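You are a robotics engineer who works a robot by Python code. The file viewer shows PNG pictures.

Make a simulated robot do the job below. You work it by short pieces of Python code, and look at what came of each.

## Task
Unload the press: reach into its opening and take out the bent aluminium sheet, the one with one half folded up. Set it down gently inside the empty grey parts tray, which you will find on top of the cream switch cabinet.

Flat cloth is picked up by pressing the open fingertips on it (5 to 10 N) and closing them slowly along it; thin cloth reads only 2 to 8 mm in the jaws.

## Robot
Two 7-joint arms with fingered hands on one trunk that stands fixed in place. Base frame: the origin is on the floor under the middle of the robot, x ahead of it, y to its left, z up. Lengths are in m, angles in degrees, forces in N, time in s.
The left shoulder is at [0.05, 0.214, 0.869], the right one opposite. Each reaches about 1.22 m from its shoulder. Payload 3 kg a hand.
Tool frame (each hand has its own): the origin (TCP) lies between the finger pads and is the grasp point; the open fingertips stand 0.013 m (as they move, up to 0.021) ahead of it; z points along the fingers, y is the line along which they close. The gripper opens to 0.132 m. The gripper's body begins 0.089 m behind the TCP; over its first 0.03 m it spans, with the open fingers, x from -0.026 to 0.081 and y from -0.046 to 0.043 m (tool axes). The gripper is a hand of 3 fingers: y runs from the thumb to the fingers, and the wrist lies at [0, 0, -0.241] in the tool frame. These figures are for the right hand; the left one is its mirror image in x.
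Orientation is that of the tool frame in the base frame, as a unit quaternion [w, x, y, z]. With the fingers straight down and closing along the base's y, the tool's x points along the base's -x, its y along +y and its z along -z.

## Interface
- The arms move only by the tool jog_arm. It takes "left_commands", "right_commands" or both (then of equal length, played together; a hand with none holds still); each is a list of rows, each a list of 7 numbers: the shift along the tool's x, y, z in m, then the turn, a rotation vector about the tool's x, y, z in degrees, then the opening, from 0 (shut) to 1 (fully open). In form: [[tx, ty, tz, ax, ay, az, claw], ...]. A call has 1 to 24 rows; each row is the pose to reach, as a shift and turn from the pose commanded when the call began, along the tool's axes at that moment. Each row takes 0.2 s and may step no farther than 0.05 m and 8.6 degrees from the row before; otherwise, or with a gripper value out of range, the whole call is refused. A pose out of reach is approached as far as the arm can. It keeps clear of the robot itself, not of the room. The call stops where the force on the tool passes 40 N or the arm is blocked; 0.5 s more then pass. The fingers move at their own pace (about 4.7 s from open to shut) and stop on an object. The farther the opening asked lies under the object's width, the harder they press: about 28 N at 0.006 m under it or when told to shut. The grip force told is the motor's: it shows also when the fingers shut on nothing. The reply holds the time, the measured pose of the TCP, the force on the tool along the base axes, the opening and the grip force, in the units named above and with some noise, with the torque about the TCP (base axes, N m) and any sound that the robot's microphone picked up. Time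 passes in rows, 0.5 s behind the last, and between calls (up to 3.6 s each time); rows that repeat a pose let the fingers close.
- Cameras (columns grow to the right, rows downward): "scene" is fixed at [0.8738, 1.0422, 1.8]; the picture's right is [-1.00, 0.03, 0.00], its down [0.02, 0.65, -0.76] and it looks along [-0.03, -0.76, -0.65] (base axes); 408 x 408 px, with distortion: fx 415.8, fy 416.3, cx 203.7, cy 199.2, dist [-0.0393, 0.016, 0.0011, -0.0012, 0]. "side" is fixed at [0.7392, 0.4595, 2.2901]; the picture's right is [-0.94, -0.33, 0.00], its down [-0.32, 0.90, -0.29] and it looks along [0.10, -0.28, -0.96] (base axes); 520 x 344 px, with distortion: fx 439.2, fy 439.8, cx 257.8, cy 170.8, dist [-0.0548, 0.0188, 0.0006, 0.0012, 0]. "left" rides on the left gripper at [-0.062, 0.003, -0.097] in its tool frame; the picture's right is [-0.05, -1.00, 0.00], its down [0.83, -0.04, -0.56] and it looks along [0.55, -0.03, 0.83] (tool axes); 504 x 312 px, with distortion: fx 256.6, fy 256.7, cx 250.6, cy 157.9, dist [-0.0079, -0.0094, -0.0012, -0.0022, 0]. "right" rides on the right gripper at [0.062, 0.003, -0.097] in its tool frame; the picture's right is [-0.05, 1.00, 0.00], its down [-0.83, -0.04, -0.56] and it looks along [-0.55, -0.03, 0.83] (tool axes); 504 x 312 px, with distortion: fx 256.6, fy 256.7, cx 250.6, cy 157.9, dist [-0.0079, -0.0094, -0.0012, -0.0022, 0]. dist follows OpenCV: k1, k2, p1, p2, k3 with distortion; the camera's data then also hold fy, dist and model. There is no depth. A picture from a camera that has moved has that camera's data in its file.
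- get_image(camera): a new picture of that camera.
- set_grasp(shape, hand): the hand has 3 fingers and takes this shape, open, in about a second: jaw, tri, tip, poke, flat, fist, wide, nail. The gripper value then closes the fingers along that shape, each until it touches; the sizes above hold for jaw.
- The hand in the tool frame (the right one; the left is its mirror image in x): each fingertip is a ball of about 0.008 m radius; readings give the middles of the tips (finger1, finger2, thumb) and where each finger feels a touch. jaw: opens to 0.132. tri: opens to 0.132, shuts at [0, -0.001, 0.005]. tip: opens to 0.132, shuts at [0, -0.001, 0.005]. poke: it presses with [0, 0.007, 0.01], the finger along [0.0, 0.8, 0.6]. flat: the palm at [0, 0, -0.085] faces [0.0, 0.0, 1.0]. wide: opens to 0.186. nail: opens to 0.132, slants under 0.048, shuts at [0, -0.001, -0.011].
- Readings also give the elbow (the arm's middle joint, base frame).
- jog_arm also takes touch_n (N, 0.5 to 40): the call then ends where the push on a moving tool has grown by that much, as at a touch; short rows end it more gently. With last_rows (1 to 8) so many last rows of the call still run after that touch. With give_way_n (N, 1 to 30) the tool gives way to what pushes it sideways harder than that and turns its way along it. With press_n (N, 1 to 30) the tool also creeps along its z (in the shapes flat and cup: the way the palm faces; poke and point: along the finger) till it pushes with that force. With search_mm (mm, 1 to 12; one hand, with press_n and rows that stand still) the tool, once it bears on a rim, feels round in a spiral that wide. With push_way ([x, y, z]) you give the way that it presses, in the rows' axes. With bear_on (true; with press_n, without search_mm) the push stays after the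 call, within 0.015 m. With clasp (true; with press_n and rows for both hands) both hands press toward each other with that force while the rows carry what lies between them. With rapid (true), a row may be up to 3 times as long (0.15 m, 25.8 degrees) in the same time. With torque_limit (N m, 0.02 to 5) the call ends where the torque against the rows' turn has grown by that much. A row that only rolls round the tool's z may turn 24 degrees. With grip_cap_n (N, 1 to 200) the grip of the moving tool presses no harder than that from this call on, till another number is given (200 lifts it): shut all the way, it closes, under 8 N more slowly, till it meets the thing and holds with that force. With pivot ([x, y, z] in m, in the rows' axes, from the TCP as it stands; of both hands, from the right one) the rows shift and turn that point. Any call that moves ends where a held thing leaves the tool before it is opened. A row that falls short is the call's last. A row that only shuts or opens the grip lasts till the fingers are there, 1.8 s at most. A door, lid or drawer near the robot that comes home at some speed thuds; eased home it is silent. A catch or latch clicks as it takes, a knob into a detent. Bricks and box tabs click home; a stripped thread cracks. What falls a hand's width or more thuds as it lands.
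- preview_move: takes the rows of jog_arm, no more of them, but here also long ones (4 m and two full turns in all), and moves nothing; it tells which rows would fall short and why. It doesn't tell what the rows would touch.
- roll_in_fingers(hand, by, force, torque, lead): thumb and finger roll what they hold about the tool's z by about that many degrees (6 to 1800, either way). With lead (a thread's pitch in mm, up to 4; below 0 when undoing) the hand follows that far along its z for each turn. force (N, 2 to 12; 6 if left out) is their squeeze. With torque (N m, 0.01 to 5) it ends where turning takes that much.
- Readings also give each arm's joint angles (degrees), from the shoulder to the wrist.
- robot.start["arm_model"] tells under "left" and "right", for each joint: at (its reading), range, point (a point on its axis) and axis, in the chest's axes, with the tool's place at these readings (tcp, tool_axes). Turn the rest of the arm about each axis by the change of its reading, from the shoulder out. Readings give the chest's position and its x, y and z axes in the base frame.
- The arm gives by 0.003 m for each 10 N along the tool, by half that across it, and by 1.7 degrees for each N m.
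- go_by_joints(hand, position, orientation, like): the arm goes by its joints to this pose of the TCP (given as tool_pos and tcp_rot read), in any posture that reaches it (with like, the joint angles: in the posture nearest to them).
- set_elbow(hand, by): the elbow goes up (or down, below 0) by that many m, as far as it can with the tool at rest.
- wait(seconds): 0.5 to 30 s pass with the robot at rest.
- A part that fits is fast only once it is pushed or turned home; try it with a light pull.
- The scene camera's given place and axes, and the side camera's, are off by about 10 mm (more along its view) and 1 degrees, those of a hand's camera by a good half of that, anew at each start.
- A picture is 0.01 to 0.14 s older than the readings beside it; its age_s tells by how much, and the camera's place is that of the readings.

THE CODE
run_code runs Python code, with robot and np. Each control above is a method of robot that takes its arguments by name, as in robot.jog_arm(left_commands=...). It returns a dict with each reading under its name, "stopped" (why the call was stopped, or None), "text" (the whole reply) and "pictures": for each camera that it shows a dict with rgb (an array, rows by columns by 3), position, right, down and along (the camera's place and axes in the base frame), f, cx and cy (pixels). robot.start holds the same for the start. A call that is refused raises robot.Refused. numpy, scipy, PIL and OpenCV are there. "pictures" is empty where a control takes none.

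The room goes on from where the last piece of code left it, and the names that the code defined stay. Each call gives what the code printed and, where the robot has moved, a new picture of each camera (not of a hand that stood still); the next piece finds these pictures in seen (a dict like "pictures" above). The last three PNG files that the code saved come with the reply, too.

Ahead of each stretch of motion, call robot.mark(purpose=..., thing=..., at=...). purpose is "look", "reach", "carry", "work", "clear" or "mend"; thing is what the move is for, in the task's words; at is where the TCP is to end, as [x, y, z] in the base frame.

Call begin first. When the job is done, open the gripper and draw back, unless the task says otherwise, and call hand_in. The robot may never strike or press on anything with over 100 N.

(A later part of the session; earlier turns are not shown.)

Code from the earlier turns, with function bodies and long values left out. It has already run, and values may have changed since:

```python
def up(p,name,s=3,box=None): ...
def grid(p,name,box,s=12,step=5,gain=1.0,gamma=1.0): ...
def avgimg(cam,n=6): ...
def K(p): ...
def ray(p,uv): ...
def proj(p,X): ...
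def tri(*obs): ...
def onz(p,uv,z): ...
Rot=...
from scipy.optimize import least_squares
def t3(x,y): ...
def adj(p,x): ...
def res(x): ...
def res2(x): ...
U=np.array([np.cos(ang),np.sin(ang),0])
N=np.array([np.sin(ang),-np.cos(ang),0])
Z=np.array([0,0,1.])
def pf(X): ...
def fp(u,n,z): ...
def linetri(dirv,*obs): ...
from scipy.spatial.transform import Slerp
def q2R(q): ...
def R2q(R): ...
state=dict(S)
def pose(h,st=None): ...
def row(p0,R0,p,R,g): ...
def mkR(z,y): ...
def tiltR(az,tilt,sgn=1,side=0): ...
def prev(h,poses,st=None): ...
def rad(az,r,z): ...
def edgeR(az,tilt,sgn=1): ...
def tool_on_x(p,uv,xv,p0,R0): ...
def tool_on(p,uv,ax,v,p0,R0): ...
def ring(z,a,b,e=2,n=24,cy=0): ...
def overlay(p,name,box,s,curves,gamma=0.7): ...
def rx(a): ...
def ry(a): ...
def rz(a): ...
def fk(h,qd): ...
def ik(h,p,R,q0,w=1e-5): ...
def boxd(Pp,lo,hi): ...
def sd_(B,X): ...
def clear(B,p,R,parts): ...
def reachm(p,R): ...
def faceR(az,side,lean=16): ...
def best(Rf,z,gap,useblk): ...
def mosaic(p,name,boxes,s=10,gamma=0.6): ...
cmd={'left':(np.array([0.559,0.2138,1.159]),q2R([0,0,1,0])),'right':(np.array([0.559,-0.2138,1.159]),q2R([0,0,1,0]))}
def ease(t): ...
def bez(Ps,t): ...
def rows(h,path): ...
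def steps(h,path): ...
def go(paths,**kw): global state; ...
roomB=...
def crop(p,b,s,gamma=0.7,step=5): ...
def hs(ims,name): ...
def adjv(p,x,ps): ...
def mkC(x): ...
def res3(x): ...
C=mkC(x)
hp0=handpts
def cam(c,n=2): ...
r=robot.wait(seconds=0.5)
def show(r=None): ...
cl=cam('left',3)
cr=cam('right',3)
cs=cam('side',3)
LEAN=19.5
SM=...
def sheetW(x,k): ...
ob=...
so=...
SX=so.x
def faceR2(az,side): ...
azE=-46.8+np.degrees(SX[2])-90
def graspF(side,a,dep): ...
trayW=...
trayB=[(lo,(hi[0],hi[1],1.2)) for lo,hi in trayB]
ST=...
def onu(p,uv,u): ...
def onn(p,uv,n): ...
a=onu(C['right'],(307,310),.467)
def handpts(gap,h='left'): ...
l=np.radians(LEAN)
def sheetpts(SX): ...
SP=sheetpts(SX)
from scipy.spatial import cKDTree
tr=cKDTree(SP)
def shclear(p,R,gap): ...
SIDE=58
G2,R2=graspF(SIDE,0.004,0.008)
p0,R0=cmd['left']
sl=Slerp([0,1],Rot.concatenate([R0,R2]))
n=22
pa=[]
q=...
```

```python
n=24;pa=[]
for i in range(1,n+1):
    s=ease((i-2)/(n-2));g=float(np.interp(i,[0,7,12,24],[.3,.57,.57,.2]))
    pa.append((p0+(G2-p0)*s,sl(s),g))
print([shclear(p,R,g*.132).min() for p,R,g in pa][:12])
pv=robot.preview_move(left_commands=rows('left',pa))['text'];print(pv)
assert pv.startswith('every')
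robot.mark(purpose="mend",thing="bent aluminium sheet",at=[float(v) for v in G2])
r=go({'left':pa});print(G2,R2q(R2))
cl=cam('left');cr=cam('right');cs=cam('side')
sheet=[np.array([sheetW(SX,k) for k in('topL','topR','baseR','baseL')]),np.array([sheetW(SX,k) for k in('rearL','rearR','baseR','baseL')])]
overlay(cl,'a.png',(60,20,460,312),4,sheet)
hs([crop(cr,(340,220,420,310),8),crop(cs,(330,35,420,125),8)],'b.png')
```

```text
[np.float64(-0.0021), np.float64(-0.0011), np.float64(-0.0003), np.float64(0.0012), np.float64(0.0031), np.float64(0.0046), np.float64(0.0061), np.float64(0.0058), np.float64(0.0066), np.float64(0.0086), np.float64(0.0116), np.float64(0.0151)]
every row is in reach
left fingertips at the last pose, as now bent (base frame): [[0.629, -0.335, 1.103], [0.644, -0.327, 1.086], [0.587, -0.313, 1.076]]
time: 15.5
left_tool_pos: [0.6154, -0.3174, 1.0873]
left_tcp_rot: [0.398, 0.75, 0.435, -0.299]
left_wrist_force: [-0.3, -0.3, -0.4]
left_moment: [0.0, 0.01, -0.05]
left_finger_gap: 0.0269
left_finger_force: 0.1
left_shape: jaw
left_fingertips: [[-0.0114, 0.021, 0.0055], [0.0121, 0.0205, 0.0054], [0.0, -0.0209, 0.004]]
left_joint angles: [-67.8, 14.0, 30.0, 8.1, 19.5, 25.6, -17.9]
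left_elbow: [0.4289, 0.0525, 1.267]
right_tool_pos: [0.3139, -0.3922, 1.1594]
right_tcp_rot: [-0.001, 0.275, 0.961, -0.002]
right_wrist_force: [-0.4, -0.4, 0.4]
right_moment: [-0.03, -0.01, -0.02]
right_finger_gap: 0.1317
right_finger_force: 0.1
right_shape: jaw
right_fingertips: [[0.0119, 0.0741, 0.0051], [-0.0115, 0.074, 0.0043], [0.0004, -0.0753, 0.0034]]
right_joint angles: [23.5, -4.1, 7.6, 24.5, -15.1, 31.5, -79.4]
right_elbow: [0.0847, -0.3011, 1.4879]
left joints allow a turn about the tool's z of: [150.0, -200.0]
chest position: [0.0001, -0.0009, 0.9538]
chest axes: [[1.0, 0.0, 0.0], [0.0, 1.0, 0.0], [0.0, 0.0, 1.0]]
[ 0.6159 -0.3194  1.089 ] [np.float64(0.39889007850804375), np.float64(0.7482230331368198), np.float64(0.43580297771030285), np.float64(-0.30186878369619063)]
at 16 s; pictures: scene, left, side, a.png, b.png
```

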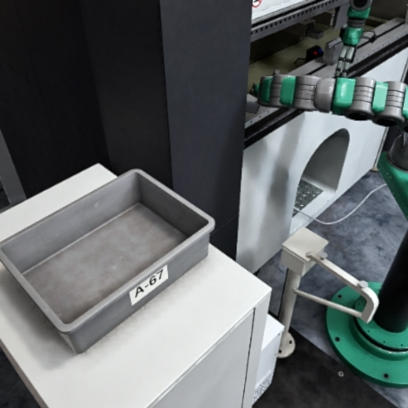

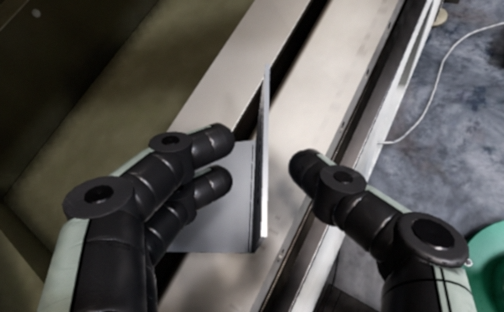

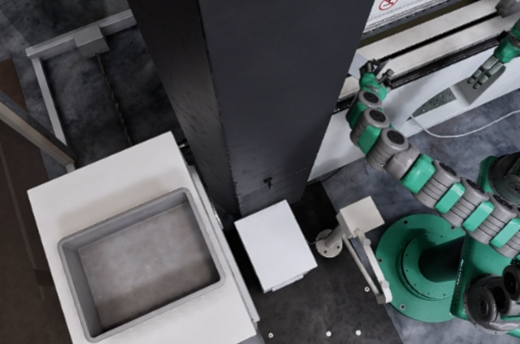

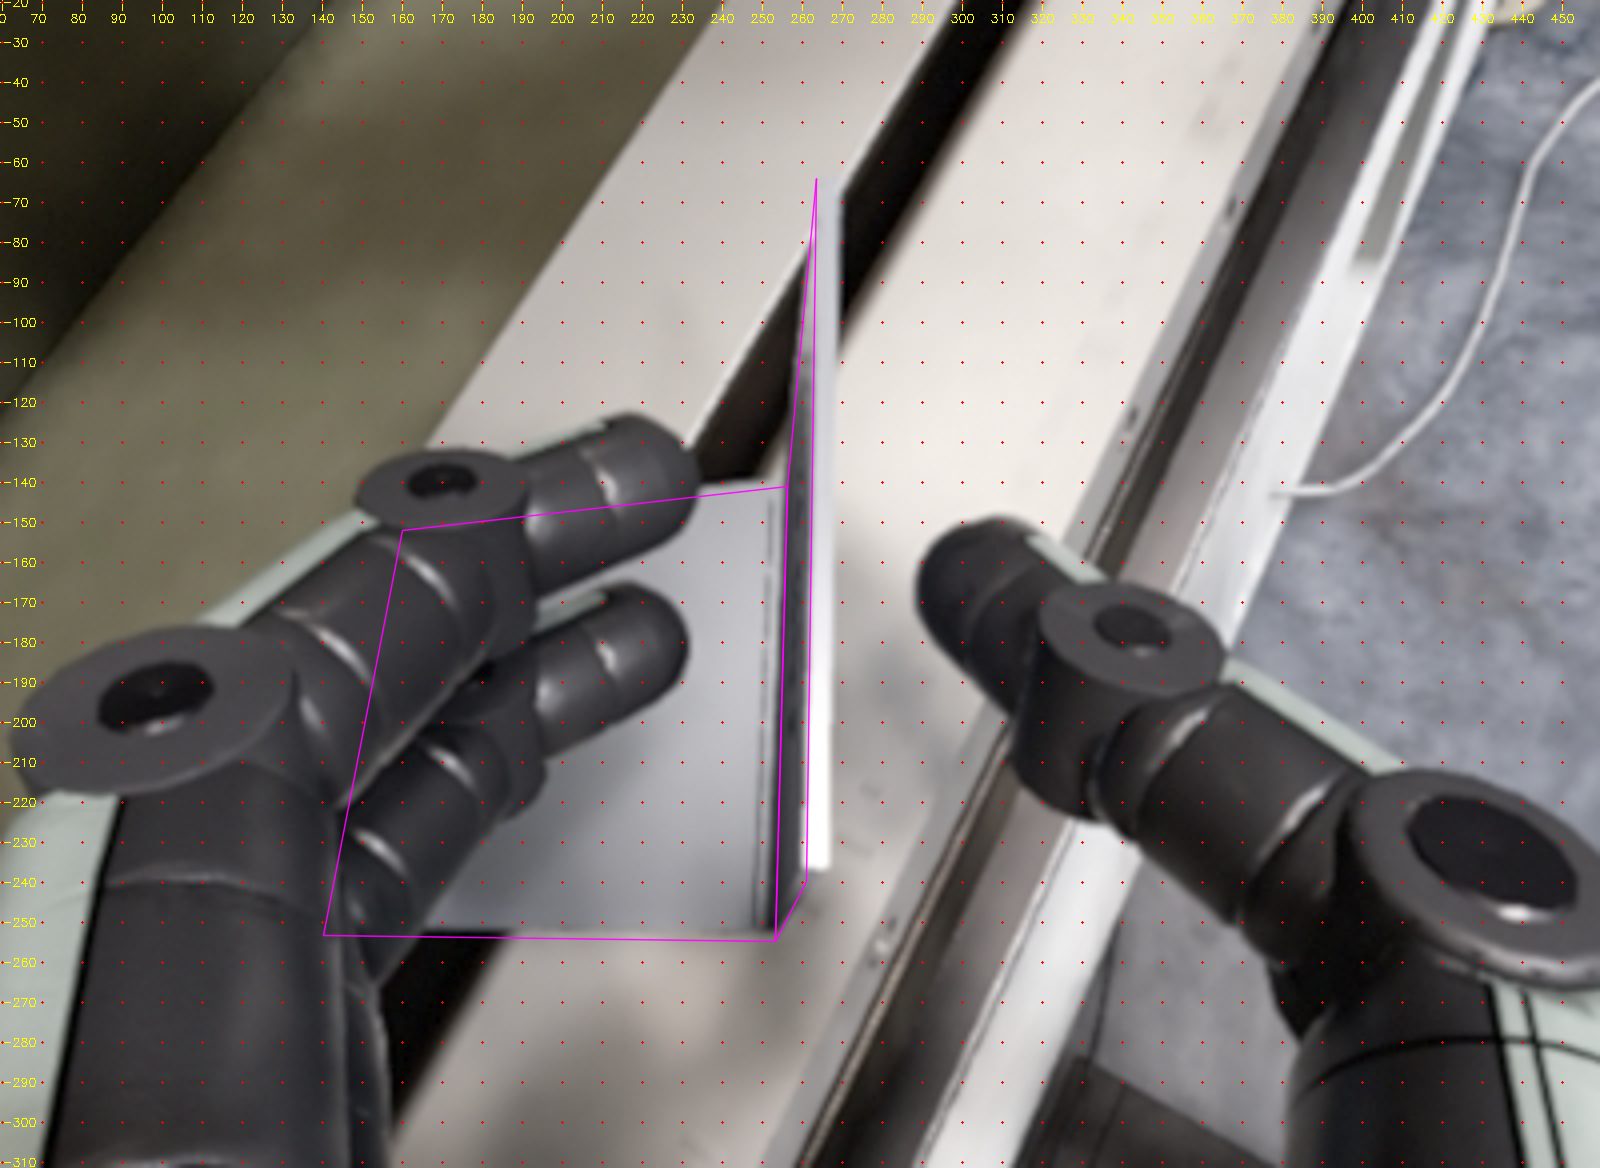

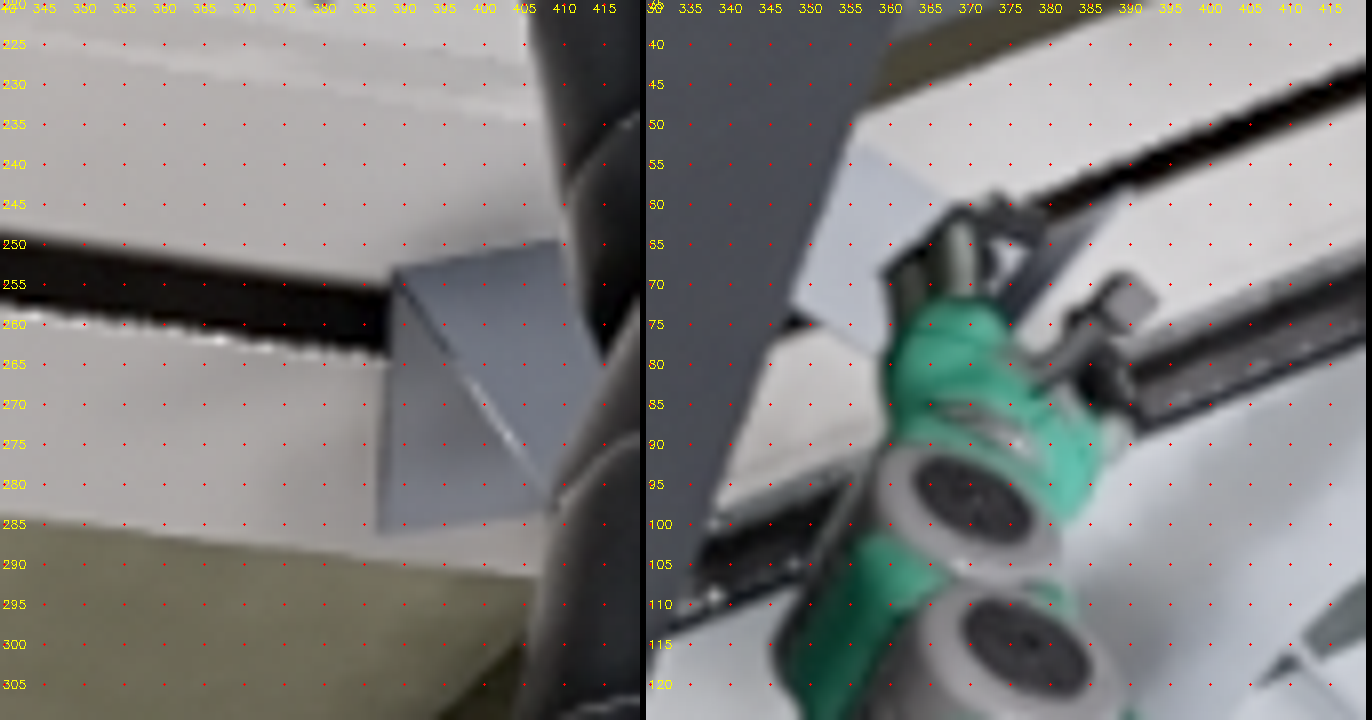

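```python
def go(paths,**kw):
    r=robot.jog_arm(**{h+'_commands':rows(h,pa) for h,pa in paths.items()},**kw)
    state.update(r)
    for h,pa in paths.items(): cmd[h]=pa[-1][:2] if not r['stopped'] else pose(h)
    show(r);return r
robot.mark(purpose="reach",thing="bent aluminium sheet",at=[float(v) for v in G2])
r=go({'left':[(G2,R2,0.0)]},grip_cap_n=18)
cl=cam('left');cr=cam('right');cs=cam('side')
overlay(cl,'a.png',(60,20,460,312),4,sheet)
hs([crop(cr,(340,220,420,310),8),crop(cs,(330,35,420,125),8)],'b.png')
```

```text
stopped None
time: 17.3
left_tool_pos: [0.6154, -0.3175, 1.0871]
left_tcp_rot: [0.399, 0.749, 0.435, -0.301]
left_wrist_force: [0.0, -0.6, 0.0]
left_mean force: [-0.15, 0.1, 0.05]
left_moment: [-0.05, 0.0, -0.03]
left_finger_gap: 0.0
left_finger_force: 18.3
left_shape: jaw
left_fingertips: [[-0.0125, 0.0064, 0.005], [0.0123, 0.0076, 0.0052], [-0.0006, -0.0069, 0.0027]]
left_touch: [[-0.0113, 0.0006, 0.0049], [0.0115, 0.0007, 0.0041], [0.0002, -0.001, 0.0042]]
left_joint angles: [-67.8, 14.0, 30.0, 8.1, 19.4, 25.6, -17.9]
left_elbow: [0.4288, 0.0536, 1.2664]
left joints allow a turn about the tool's z of: [150.0, -200.0]
at 17 s; pictures: scene, left, side, a.png, b.png
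```

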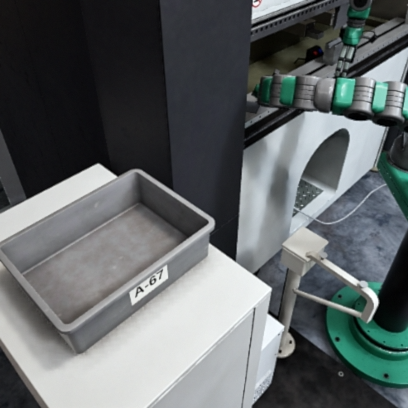

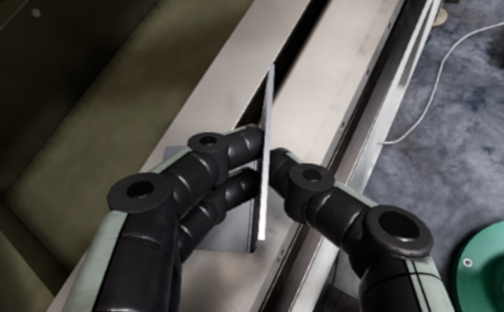

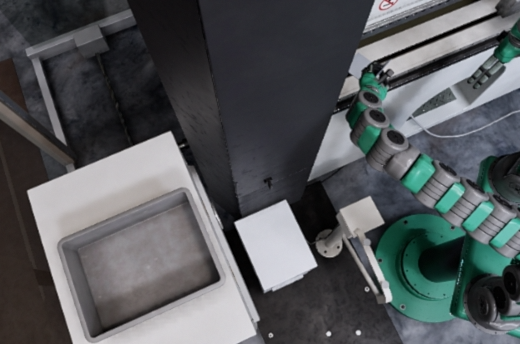

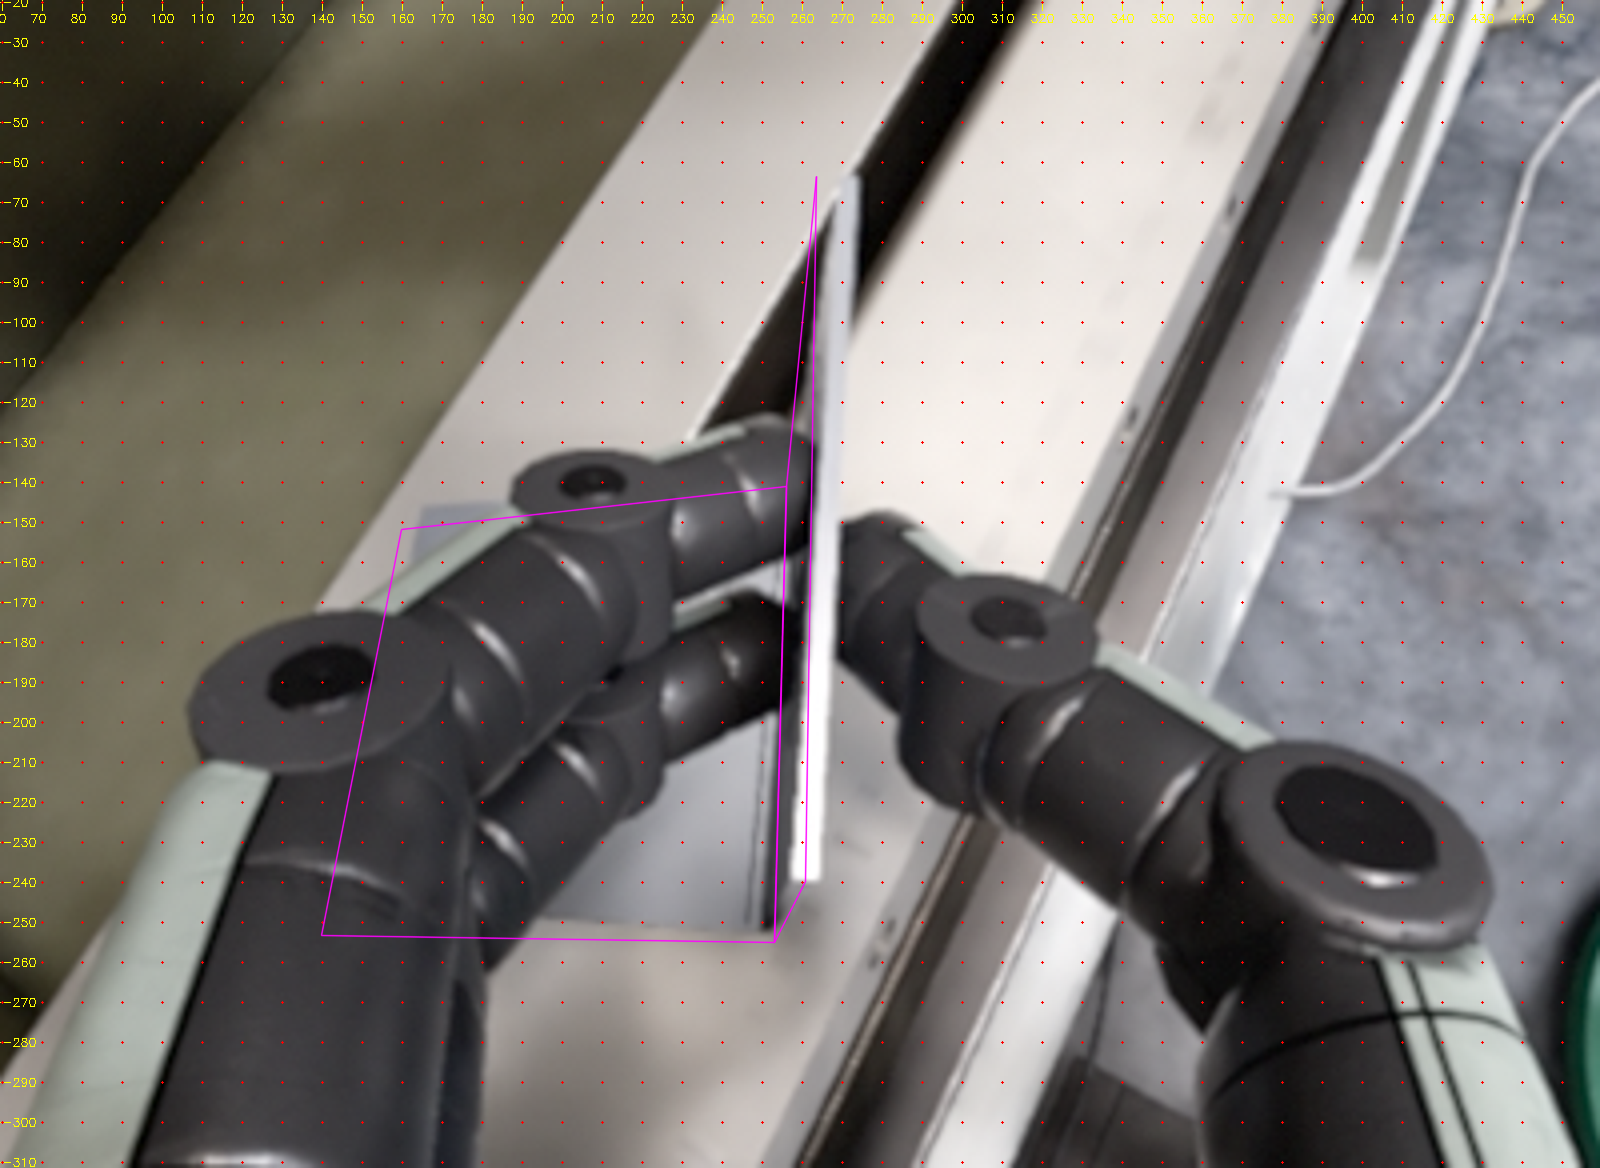

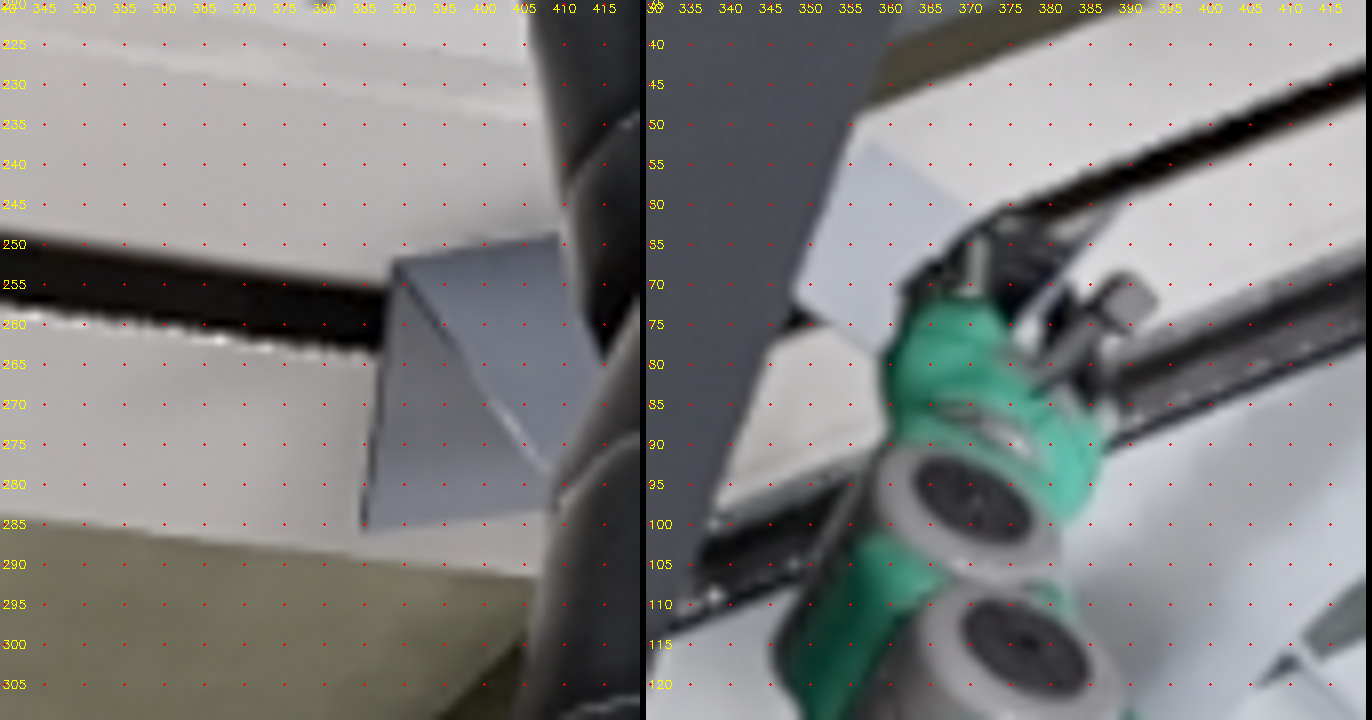

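```python
Sg=dict(state)
P3=G2+fp(-.004,-.008,.03);n=6
pa=[(G2+(P3-G2)*ease(i/n),R2,0.0) for i in range(1,n+1)]
print(clear(roomB,P3,R2,handpts(0)))
robot.mark(purpose="carry",thing="bent aluminium sheet",at=[float(v) for v in P3])
r=go({'left':pa})
cl=cam('left');cr=cam('right');cs=cam('side')
grid(cl,'a.png',(110,40,350,280),6,10,gamma=0.7)
hs([crop(cr,(340,220,420,312),8),crop(cs,(330,35,420,125),8)],'b.png')
```

```text
{'fing': 0.0703, 'palm': 0.1008, 'neck': 0.09, 'wrist': 0.0318, 'blk': 0.1152, 'cam': 0.0722}
stopped None
time: 18.8
left_tool_pos: [0.6068, -0.3171, 1.1181]
left_tcp_rot: [0.398, 0.749, 0.436, -0.3]
left_wrist_force: [0.1, 0.1, -0.5]
left_moment: [0.02, 0.01, 0.02]
left_finger_gap: 0.0
left_finger_force: 17.9
left_shape: jaw
left_fingertips: [[-0.0125, 0.0064, 0.005], [0.0121, 0.006, 0.005], [-0.0006, -0.0069, 0.0027]]
left_touch: [[-0.0118, 0.0011, 0.0051], [0.0118, 0.0007, 0.0042], [-0.0005, -0.0006, 0.0036]]
left_joint angles: [-66.6, 12.9, 28.7, 8.5, 17.8, 25.5, -15.0]
left_elbow: [0.4228, 0.0605, 1.2896]
left joints allow a turn about the tool's z of: [160.0, -190.0]
at 19 s; pictures: scene, left, side, a.png, b.png
```

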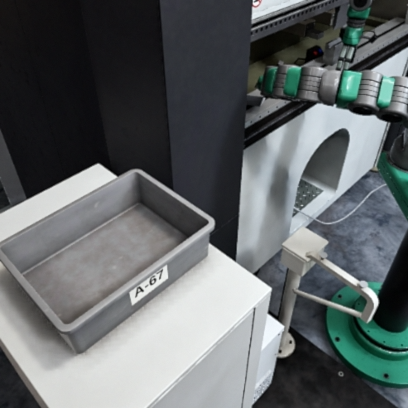

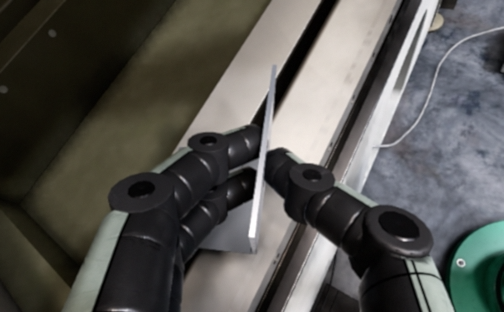

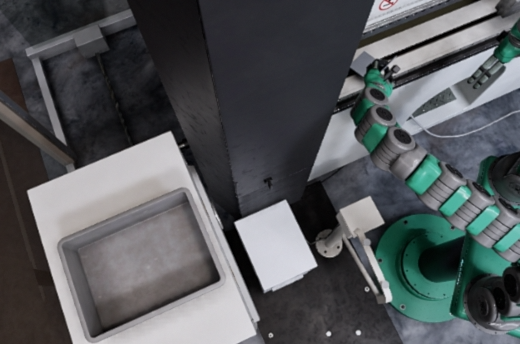

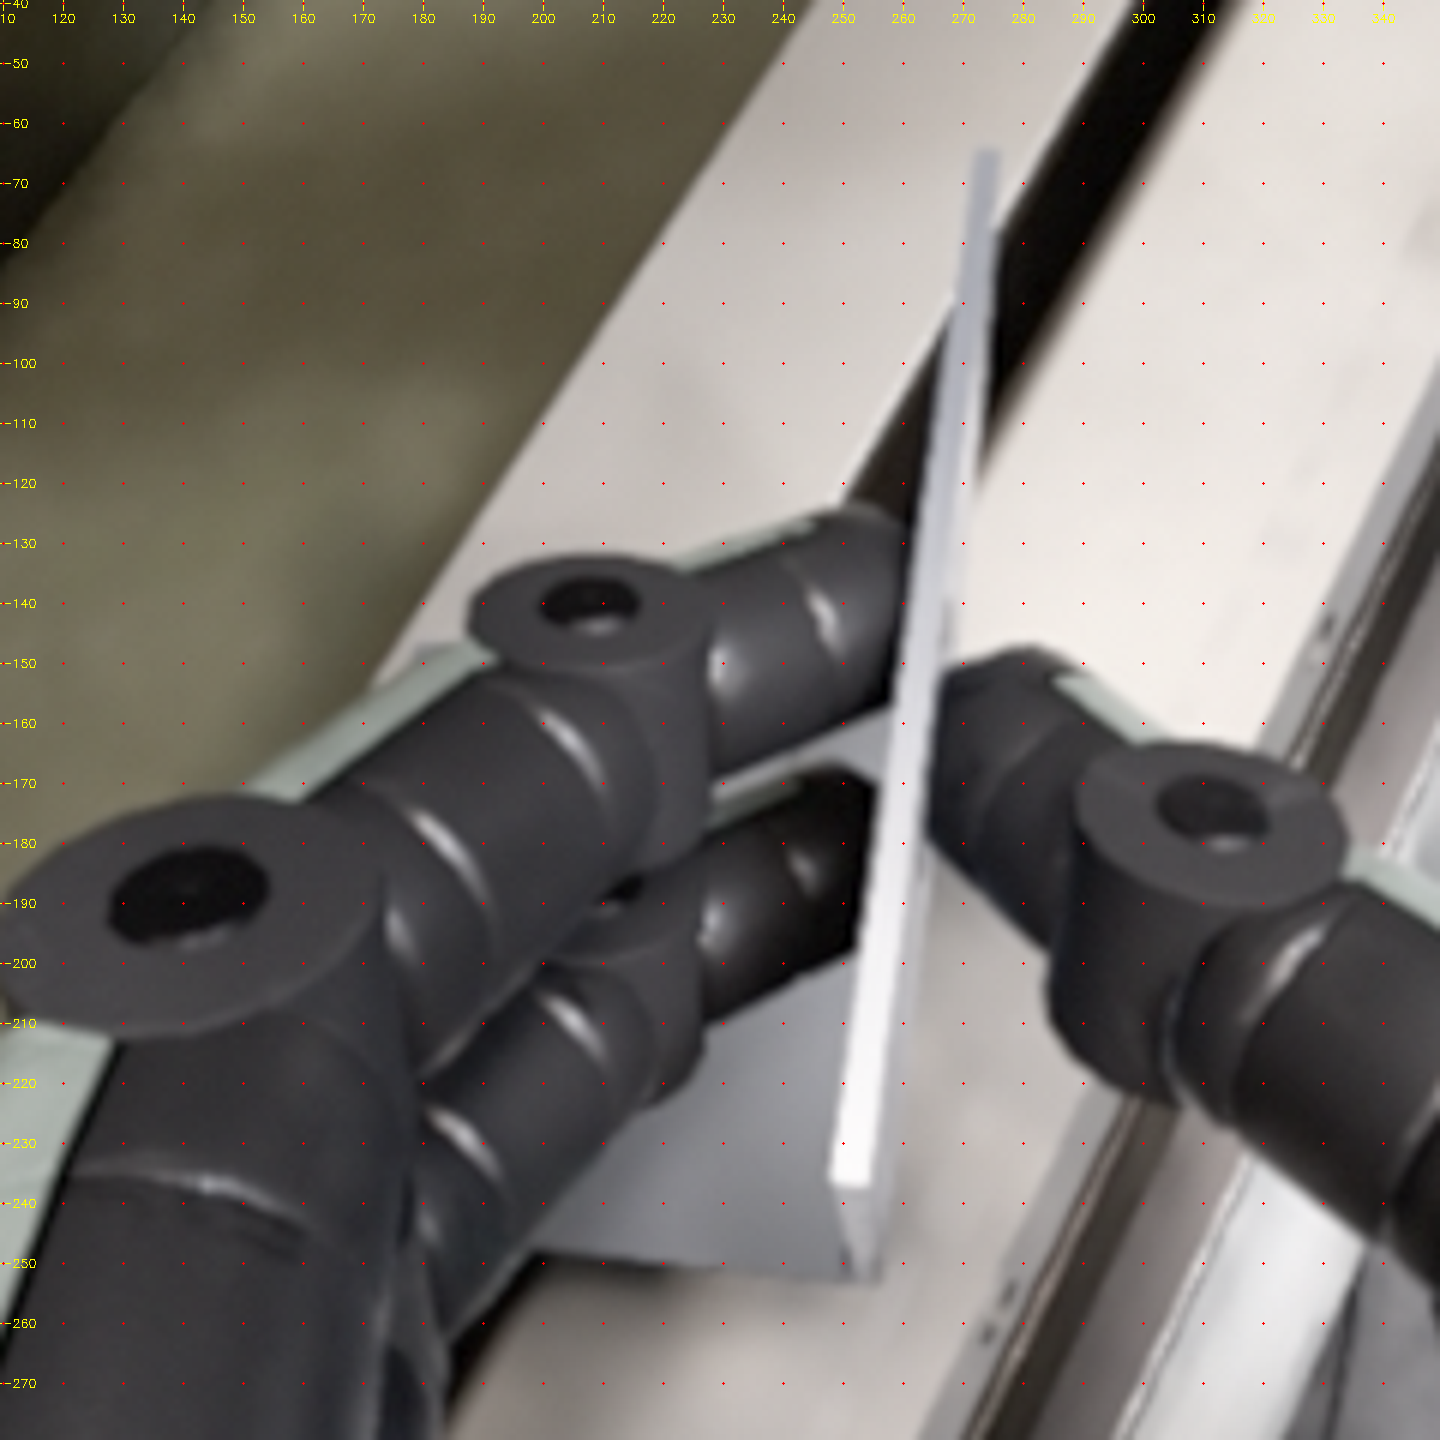

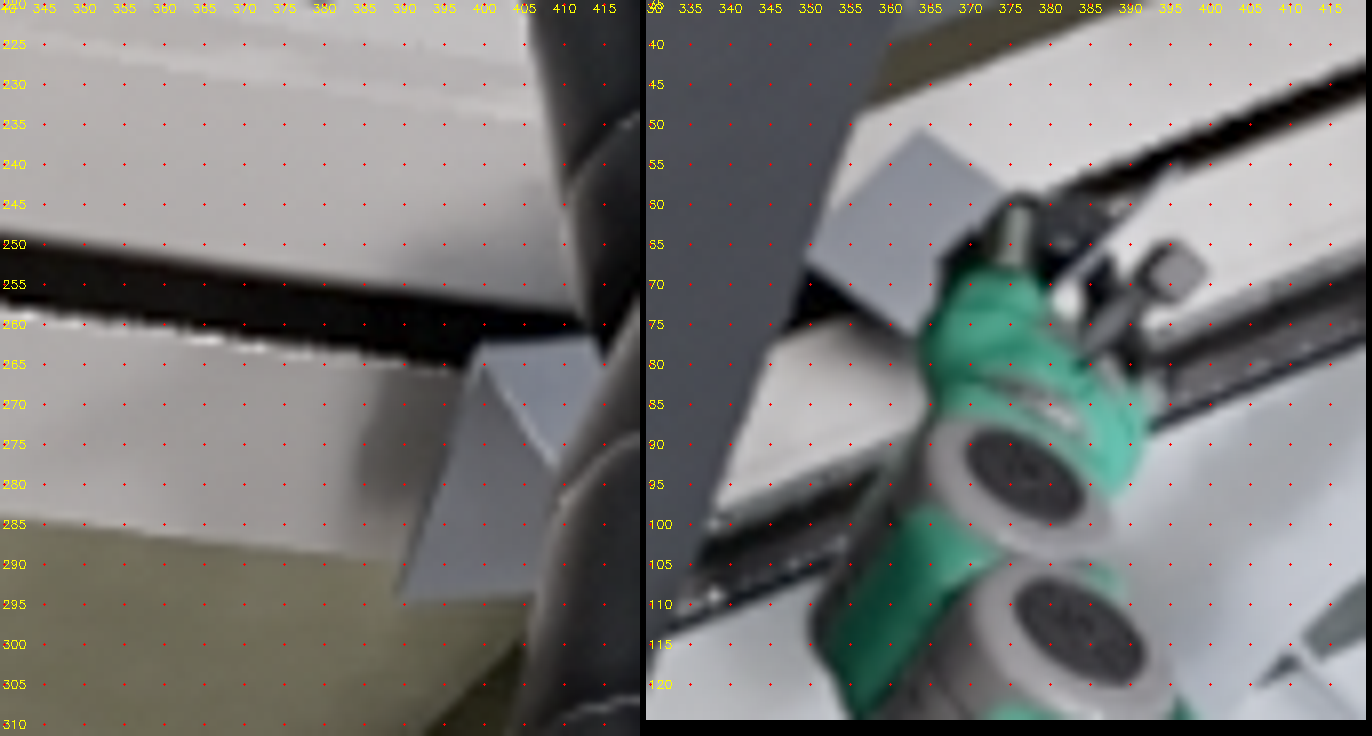

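```python
def sheetframe(SX):
    t=SX[2];a=fp(np.cos(t),-np.sin(t),0);b=fp(np.sin(t),np.cos(t),0);return fp(SX[0],SX[1],SX[3]),np.c_[a,b,Z]
pg,Rg_=pose('left',Sg)
ST0={k:Rg_.inv().apply(sheetW(SX,k)-pg) for k in SM}
def inhand(x): return {k:Rot.from_rotvec(x[3:]).apply(v-[0,0,.004])+[0,0,.004]+x[:3] for k,v in ST0.items()}
def fit_inhand(ob):
    p,R=pose('left')
    so=least_squares(lambda x:np.concatenate([(proj(c,R.apply(inhand(x)[k])+p)[0]-uv)*w for c,k,uv,w in ob]+[x[:3]/.001]),np.zeros(6))
    print(so.x[:3],np.degrees(so.x[3:]),so.fun.round(1));return so.x
xh=fit_inhand([(cl,'topL',(251,237),1),(cl,'topR',(274,64),1),(cl,'baseL',(256,253),1),(cl,'rearR',(178.5,147),1),(cr,'baseR',(399,262),.5),(cr,'rearR',(389.5,295),.5),(cs,'rearR',(364.5,50.5),.7),(cs,'rearL',(350,66.5),.7)])
ST=inhand(xh);p,R=pose('left')
for k,v in ST.items(): print(k,pf(R.apply(v)+p))
def levelled(R,ST,frac=1):
    nrm=R.apply(np.cross(ST['baseR']-ST['baseL'],ST['rearL']-ST['baseL']));nrm/=np.linalg.norm(nrm)*np.sign(nrm[2])
    return Rot.from_rotvec(np.cross(nrm,Z)*frac)*R,np.degrees(np.arccos(nrm[2]))
def bestplace(R,ST,zfix=None,marg=.003):
    STa=np.array(list(ST.values()));parts=handpts(0.03);out=[]
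    for yaw in np.arange(85,125,2.5):
        R2=Rot.from_rotvec([0,0,np.radians(yaw)])*R
        z=1.103-R2.apply([ST['baseL'],ST['baseR']])[:,2].mean() if zfix is None else zfix
        for a2 in np.arange(10,16,.2):
            lo,hi=.8,1.1
            for i in range(10):
                m=(lo+hi)/2
                if reachm(rad(a2,m,z),R2)>marg: lo=m
                else: hi=m
            p2=rad(a2,lo,z);c=clear(trayB,p2,R2,parts);c['sheet']=round(float(sd_(trayW,R2.apply(STa)+p2).min()),4)
            out.append((min(min(c.values()),c['sheet']-.008),yaw,p2,R2,c))
    return max(out,key=lambda t:t[0])
for frac in (0,.5,1):
    Rl,a=levelled(R,ST,frac);b=bestplace(Rl,ST);print(frac,a,b[0],b[1],pf(b[2]),b[3].apply([0,0,1]),b[4])
```

```text
[ 0.0008 -0.0027 -0.0012] [ 7.2258 -0.555  -0.2756] [-0.3 -0.6 -0.7  0.2  0.2  0.3 -0.1 -0.6  0.2  0.5 -0.2 -0.2 -0.1 -0.4
 -0.9 -0.8  0.8 -2.7 -1.2]
topL [0.2518 0.6297 1.1348]
topR [0.1778 0.6601 1.1328]
baseL [0.2611 0.6472 1.0601]
baseR [0.1871 0.6776 1.0581]
rearL [0.2929 0.7243 1.055 ]
rearR [0.2189 0.7548 1.053 ]
0 3.811825631745678 0.0134 105.0 [1.0412 0.3818 1.162 ] [ 0.8555  0.1232 -0.5029] {'fing': 0.0285, 'palm': 0.0136, 'neck': 0.0134, 'wrist': 0.0274, 'blk': 0.0149, 'cam': 0.0671, 'sheet': 0.0233}
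0.5 3.811825631745678 0.0133 102.5 [1.045  0.384  1.1614] [ 0.8692  0.0994 -0.4843] {'fing': 0.0313, 'palm': 0.0169, 'neck': 0.0133, 'wrist': 0.0204, 'blk': 0.0134, 'cam': 0.0651, 'sheet': 0.0277}
1 3.811825631745678 0.0127 102.5 [1.0516 0.3838 1.1608] [ 0.878   0.1125 -0.4652] {'fing': 0.0311, 'palm': 0.0203, 'neck': 0.0127, 'wrist': 0.014, 'blk': 0.0134, 'cam': 0.0642, 'sheet': 0.027}
at 19 s; pictures: none, as the robot has not moved
```

```python
Rl,_=levelled(cmd['left'][1],ST,.5)
Rf=Rot.from_rotvec([0,0,np.radians(103)])*Rl
Ph=fp(.964,.374,1.287);print('reach',reachm(Ph,Rf))
p0,R0=cmd['left']
ctrl=[p0,fp(.17,.45,1.14),fp(.33,.30,1.25),fp(.72,.33,1.305),Ph]
tt=np.linspace(0,1,400);cur=np.array([bez(ctrl,t) for t in tt]);sL=np.r_[0,np.cumsum(np.linalg.norm(np.diff(cur,axis=0),axis=1))]
n=24;v=np.minimum(1,np.minimum((np.arange(n)+.6)/5,(n-np.arange(n)-.4)/4.5));ss=np.cumsum(v)/v.sum()
sl=Slerp([0,1],Rot.concatenate([R0,Rf]))
pa=[(bez(ctrl,np.interp(s*sL[-1],sL,tt)),sl(min(1,s)),0.0) for s in ss]
print(sL[-1],steps('left',pa))
STa=np.array(list(ST.values()));q=state['left_joint angles'];rh=pose('right')[0]
for p,R,g in pa:
    q,e=ik('left',p,R,q)
    print(pf(p),min(clear(roomB+trayB,p,R,handpts(0)).values()),sd_(roomB+trayB,R.apply(STa)+p).min().round(3),sd_(roomB+trayB,fk('left',q)[2][:-1]).min().round(3),q.round(0),round(e,4))
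Pf=fp(1.044,.383,1.160);print(reachm(Pf,Rf))
dn=[(bez([Ph,fp(1.015,.378,1.225),Pf],t),Rf,0.) for t in np.linspace(0,1,9)[1:]]
for p,R,g in dn: print(pf(p),round(reachm(p,R),4),min(clear(trayB,p,R,handpts(0)).values()),sd_(trayW,R.apply(STa)+p).min().round(3))
print(robot.preview_move(left_commands=rows('left',pa))['text'])
print(robot.preview_move(left_commands=rows('left',pa[1::2]+dn))['text'])
```

```text
reach 0.009497087896988776
0.9520574469907079 (np.float64(0.048904397263627546), np.float64(5.291724410740854))
[0.2248 0.6408 1.1197] 0.0397 0.024 0.093 [-67.  12.  29.   9.  16.  25. -15.] 0.0
[0.2212 0.6257 1.1216] 0.0605 0.026 0.11 [-68.  10.  31.  11.   9.  23. -13.] 0.0
[0.2175 0.6009 1.1258] 0.0847 0.03 0.139 [-66.   7.  32.  14.   0.  19.  -8.] 0.0
[0.2171 0.5665 1.1333] 0.1092 0.038 0.179 [-59.   4.  32.  19.  -7.  15.  -1.] 0.0
[0.2252 0.5242 1.1457] 0.1476 0.053 0.227 [-49.   2.  30.  23. -11.  12.   7.] 0.0
[0.245  0.4825 1.1615] 0.1712 0.089 0.272 [-40.   0.  28.  26. -12.  10.  13.] 0.0
[0.2745 0.4472 1.178 ] 0.1679 0.113 0.308 [-33.  -1.  27.  28. -12.  10.  17.] 0.0
[0.3107 0.4187 1.1942] 0.1684 0.111 0.338 [-27.  -2.  26.  28. -12.  10.  20.] 0.0
[0.3514 0.3964 1.2093] 0.166 0.083 0.361 [-22.  -3.  25.  28. -12.  10.  21.] 0.0
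[0.395  0.3791 1.2231] 0.1644 0.084 0.379 [-18.  -3.  25.  28. -12.  11.  23.] 0.0
[0.4405 0.3661 1.2356] 0.1651 0.103 0.393 [-15.  -3.  24.  27. -12.  11.  24.] 0.0
[0.4871 0.3566 1.2467] 0.1734 0.12 0.403 [-14.  -3.  23.  26. -12.  12.  26.] 0.0
[0.5346 0.3501 1.2565] 0.1803 0.134 0.408 [-13.  -2.  22.  25. -12.  12.  28.] 0.0
[0.5826 0.3461 1.265 ] 0.1848 0.146 0.409 [-12.  -1.  21.  23. -11.  12.  29.] 0.0
[0.6309 0.3442 1.2723] 0.1872 0.157 0.399 [-12.   0.  20.  22. -11.  12.  31.] 0.0
[0.6794 0.3443 1.2784] 0.1877 0.12 0.376 [-11.   2.  19.  20. -11.  12.  34.] 0.0
[0.7281 0.346  1.2832] 0.1663 0.07 0.351 [-11.   3.  18.  18. -10.  12.  36.] 0.0
[0.7767 0.3493 1.2869] 0.129 0.029 0.326 [-11.   5.  17.  16.  -9.  13.  39.] 0.0
[0.8254 0.3539 1.2891] 0.0949 0.028 0.3 [-11.   8.  15.  14.  -8.  13.  42.] 0.0
[0.8739 0.3598 1.29  ] 0.0744 0.031 0.274 [-9. 10. 14. 11. -6. 14. 46.] 0.0
[0.9126 0.3654 1.2895] 0.0726 0.032 0.254 [-7. 13. 12.  8. -4. 16. 49.] 0.0
[0.9405 0.3699 1.2885] 0.0748 0.036 0.241 [-4. 15. 10.  5. -2. 17. 52.] 0.0
[0.9576 0.3729 1.2875] 0.0757 0.035 0.233 [-1. 17.  8.  3. -0. 18. 55.] 0.0
[0.964 0.374 1.287] 0.0767 0.035 0.23 [ 0. 18.  7.  2.  0. 19. 56.] 0.0
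0.005604387130720978
[0.9764 0.375  1.2715] 0.0086 0.0645 0.022
[0.9881 0.3761 1.2558] 0.0078 0.0523 0.019
[0.9992 0.3771 1.2401] 0.0071 0.0423 0.02
[1.0095 0.3783 1.2243] 0.0065 0.0351 0.022
[1.0192 0.3794 1.2083] 0.006 0.0254 0.023
[1.0281 0.3806 1.1923] 0.0057 0.0179 0.024
[1.0364 0.3818 1.1762] 0.0056 0.0141 0.025
[1.044 0.383 1.16 ] 0.0056 0.0109 0.026
every row is in reach
left fingertips at the last pose, as now bent (base frame): [[0.969, 0.389, 1.296], [0.958, 0.397, 1.277], [0.961, 0.381, 1.283]]
every row is in reach
left fingertips at the last pose, as now bent (base frame): [[1.034, 0.437, 1.169], [1.022, 0.446, 1.15], [1.025, 0.429, 1.156]]
at 19 s; pictures: scene, side
```

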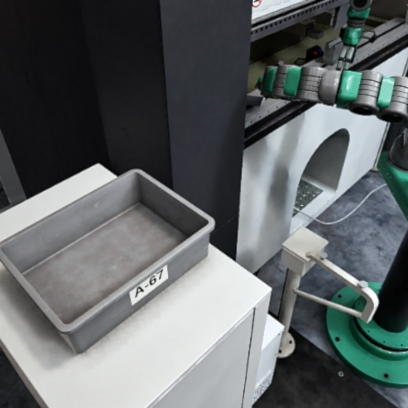

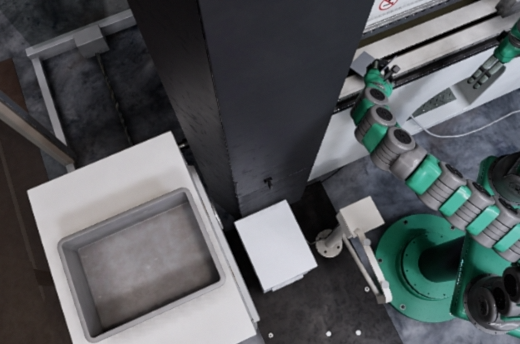

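```python
robot.mark(purpose="carry",thing="bent aluminium sheet",at=[float(v) for v in Ph])
r=go({'left':pa});print(Ph,R2q(Rf))
cl=cam('left');cc=cam('scene');cs=cam('side')
p,R=pose('left')
def sheetcurves(p,R): return [np.array([R.apply(ST[k])+p for k in ks]) for ks in(('topL','topR','baseR','baseL'),('rearL','rearR','baseR','baseL'))]
def rect(u0,u1,n0,n1,z): 
    c=[fp(u0,n0,z),fp(u1,n0,z),fp(u1,n1,z),fp(u0,n1,z)];return np.vstack([np.linspace(a,b,12) for a,b in zip(c,c[1:]+c[:1])])
trayC=[rect(.913,1.249,.267,.512,1.199)]
overlay(cl,'a.png',(0,0,504,312),3,sheetcurves(p,R)+trayC)
overlay(cc,'b.png',(60,90,260,290),6,sheetcurves(p,R)+trayC)
overlay(cs,'c.png',(120,170,290,330),7,sheetcurves(p,R)+trayC)
```

```text
stopped None
time: 24.0
left_tool_pos: [0.9586, 0.3867, 1.2851]
left_tcp_rot: [0.488, 0.132, 0.852, 0.136]
left_wrist_force: [-0.1, -0.8, -0.6]
left_moment: [-0.04, 0.02, -0.01]
left_finger_gap: 0.0
left_finger_force: 18.1
left_shape: jaw
left_fingertips: [[-0.0125, 0.0064, 0.005], [0.0121, 0.006, 0.005], [-0.0006, -0.0069, 0.0027]]
left_touch: [[-0.0118, 0.0007, 0.0047], [0.0106, 0.001, 0.0034], [-0.0003, -0.0008, 0.0043]]
left_joint angles: [9.0, 17.3, 2.0, 3.2, 4.2, 18.2, 58.5]
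left_elbow: [0.4774, 0.3052, 1.3455]
left joints allow a turn about the tool's z of: [240.0, -120.0]
[0.9587 0.3873 1.287 ] [np.float64(0.48970018566335816), np.float64(0.1305771596425529), np.float64(0.8510312121656286), np.float64(0.13743802043414577)]
at 24 s; pictures: scene, left, side, a.png, b.png, c.png
```

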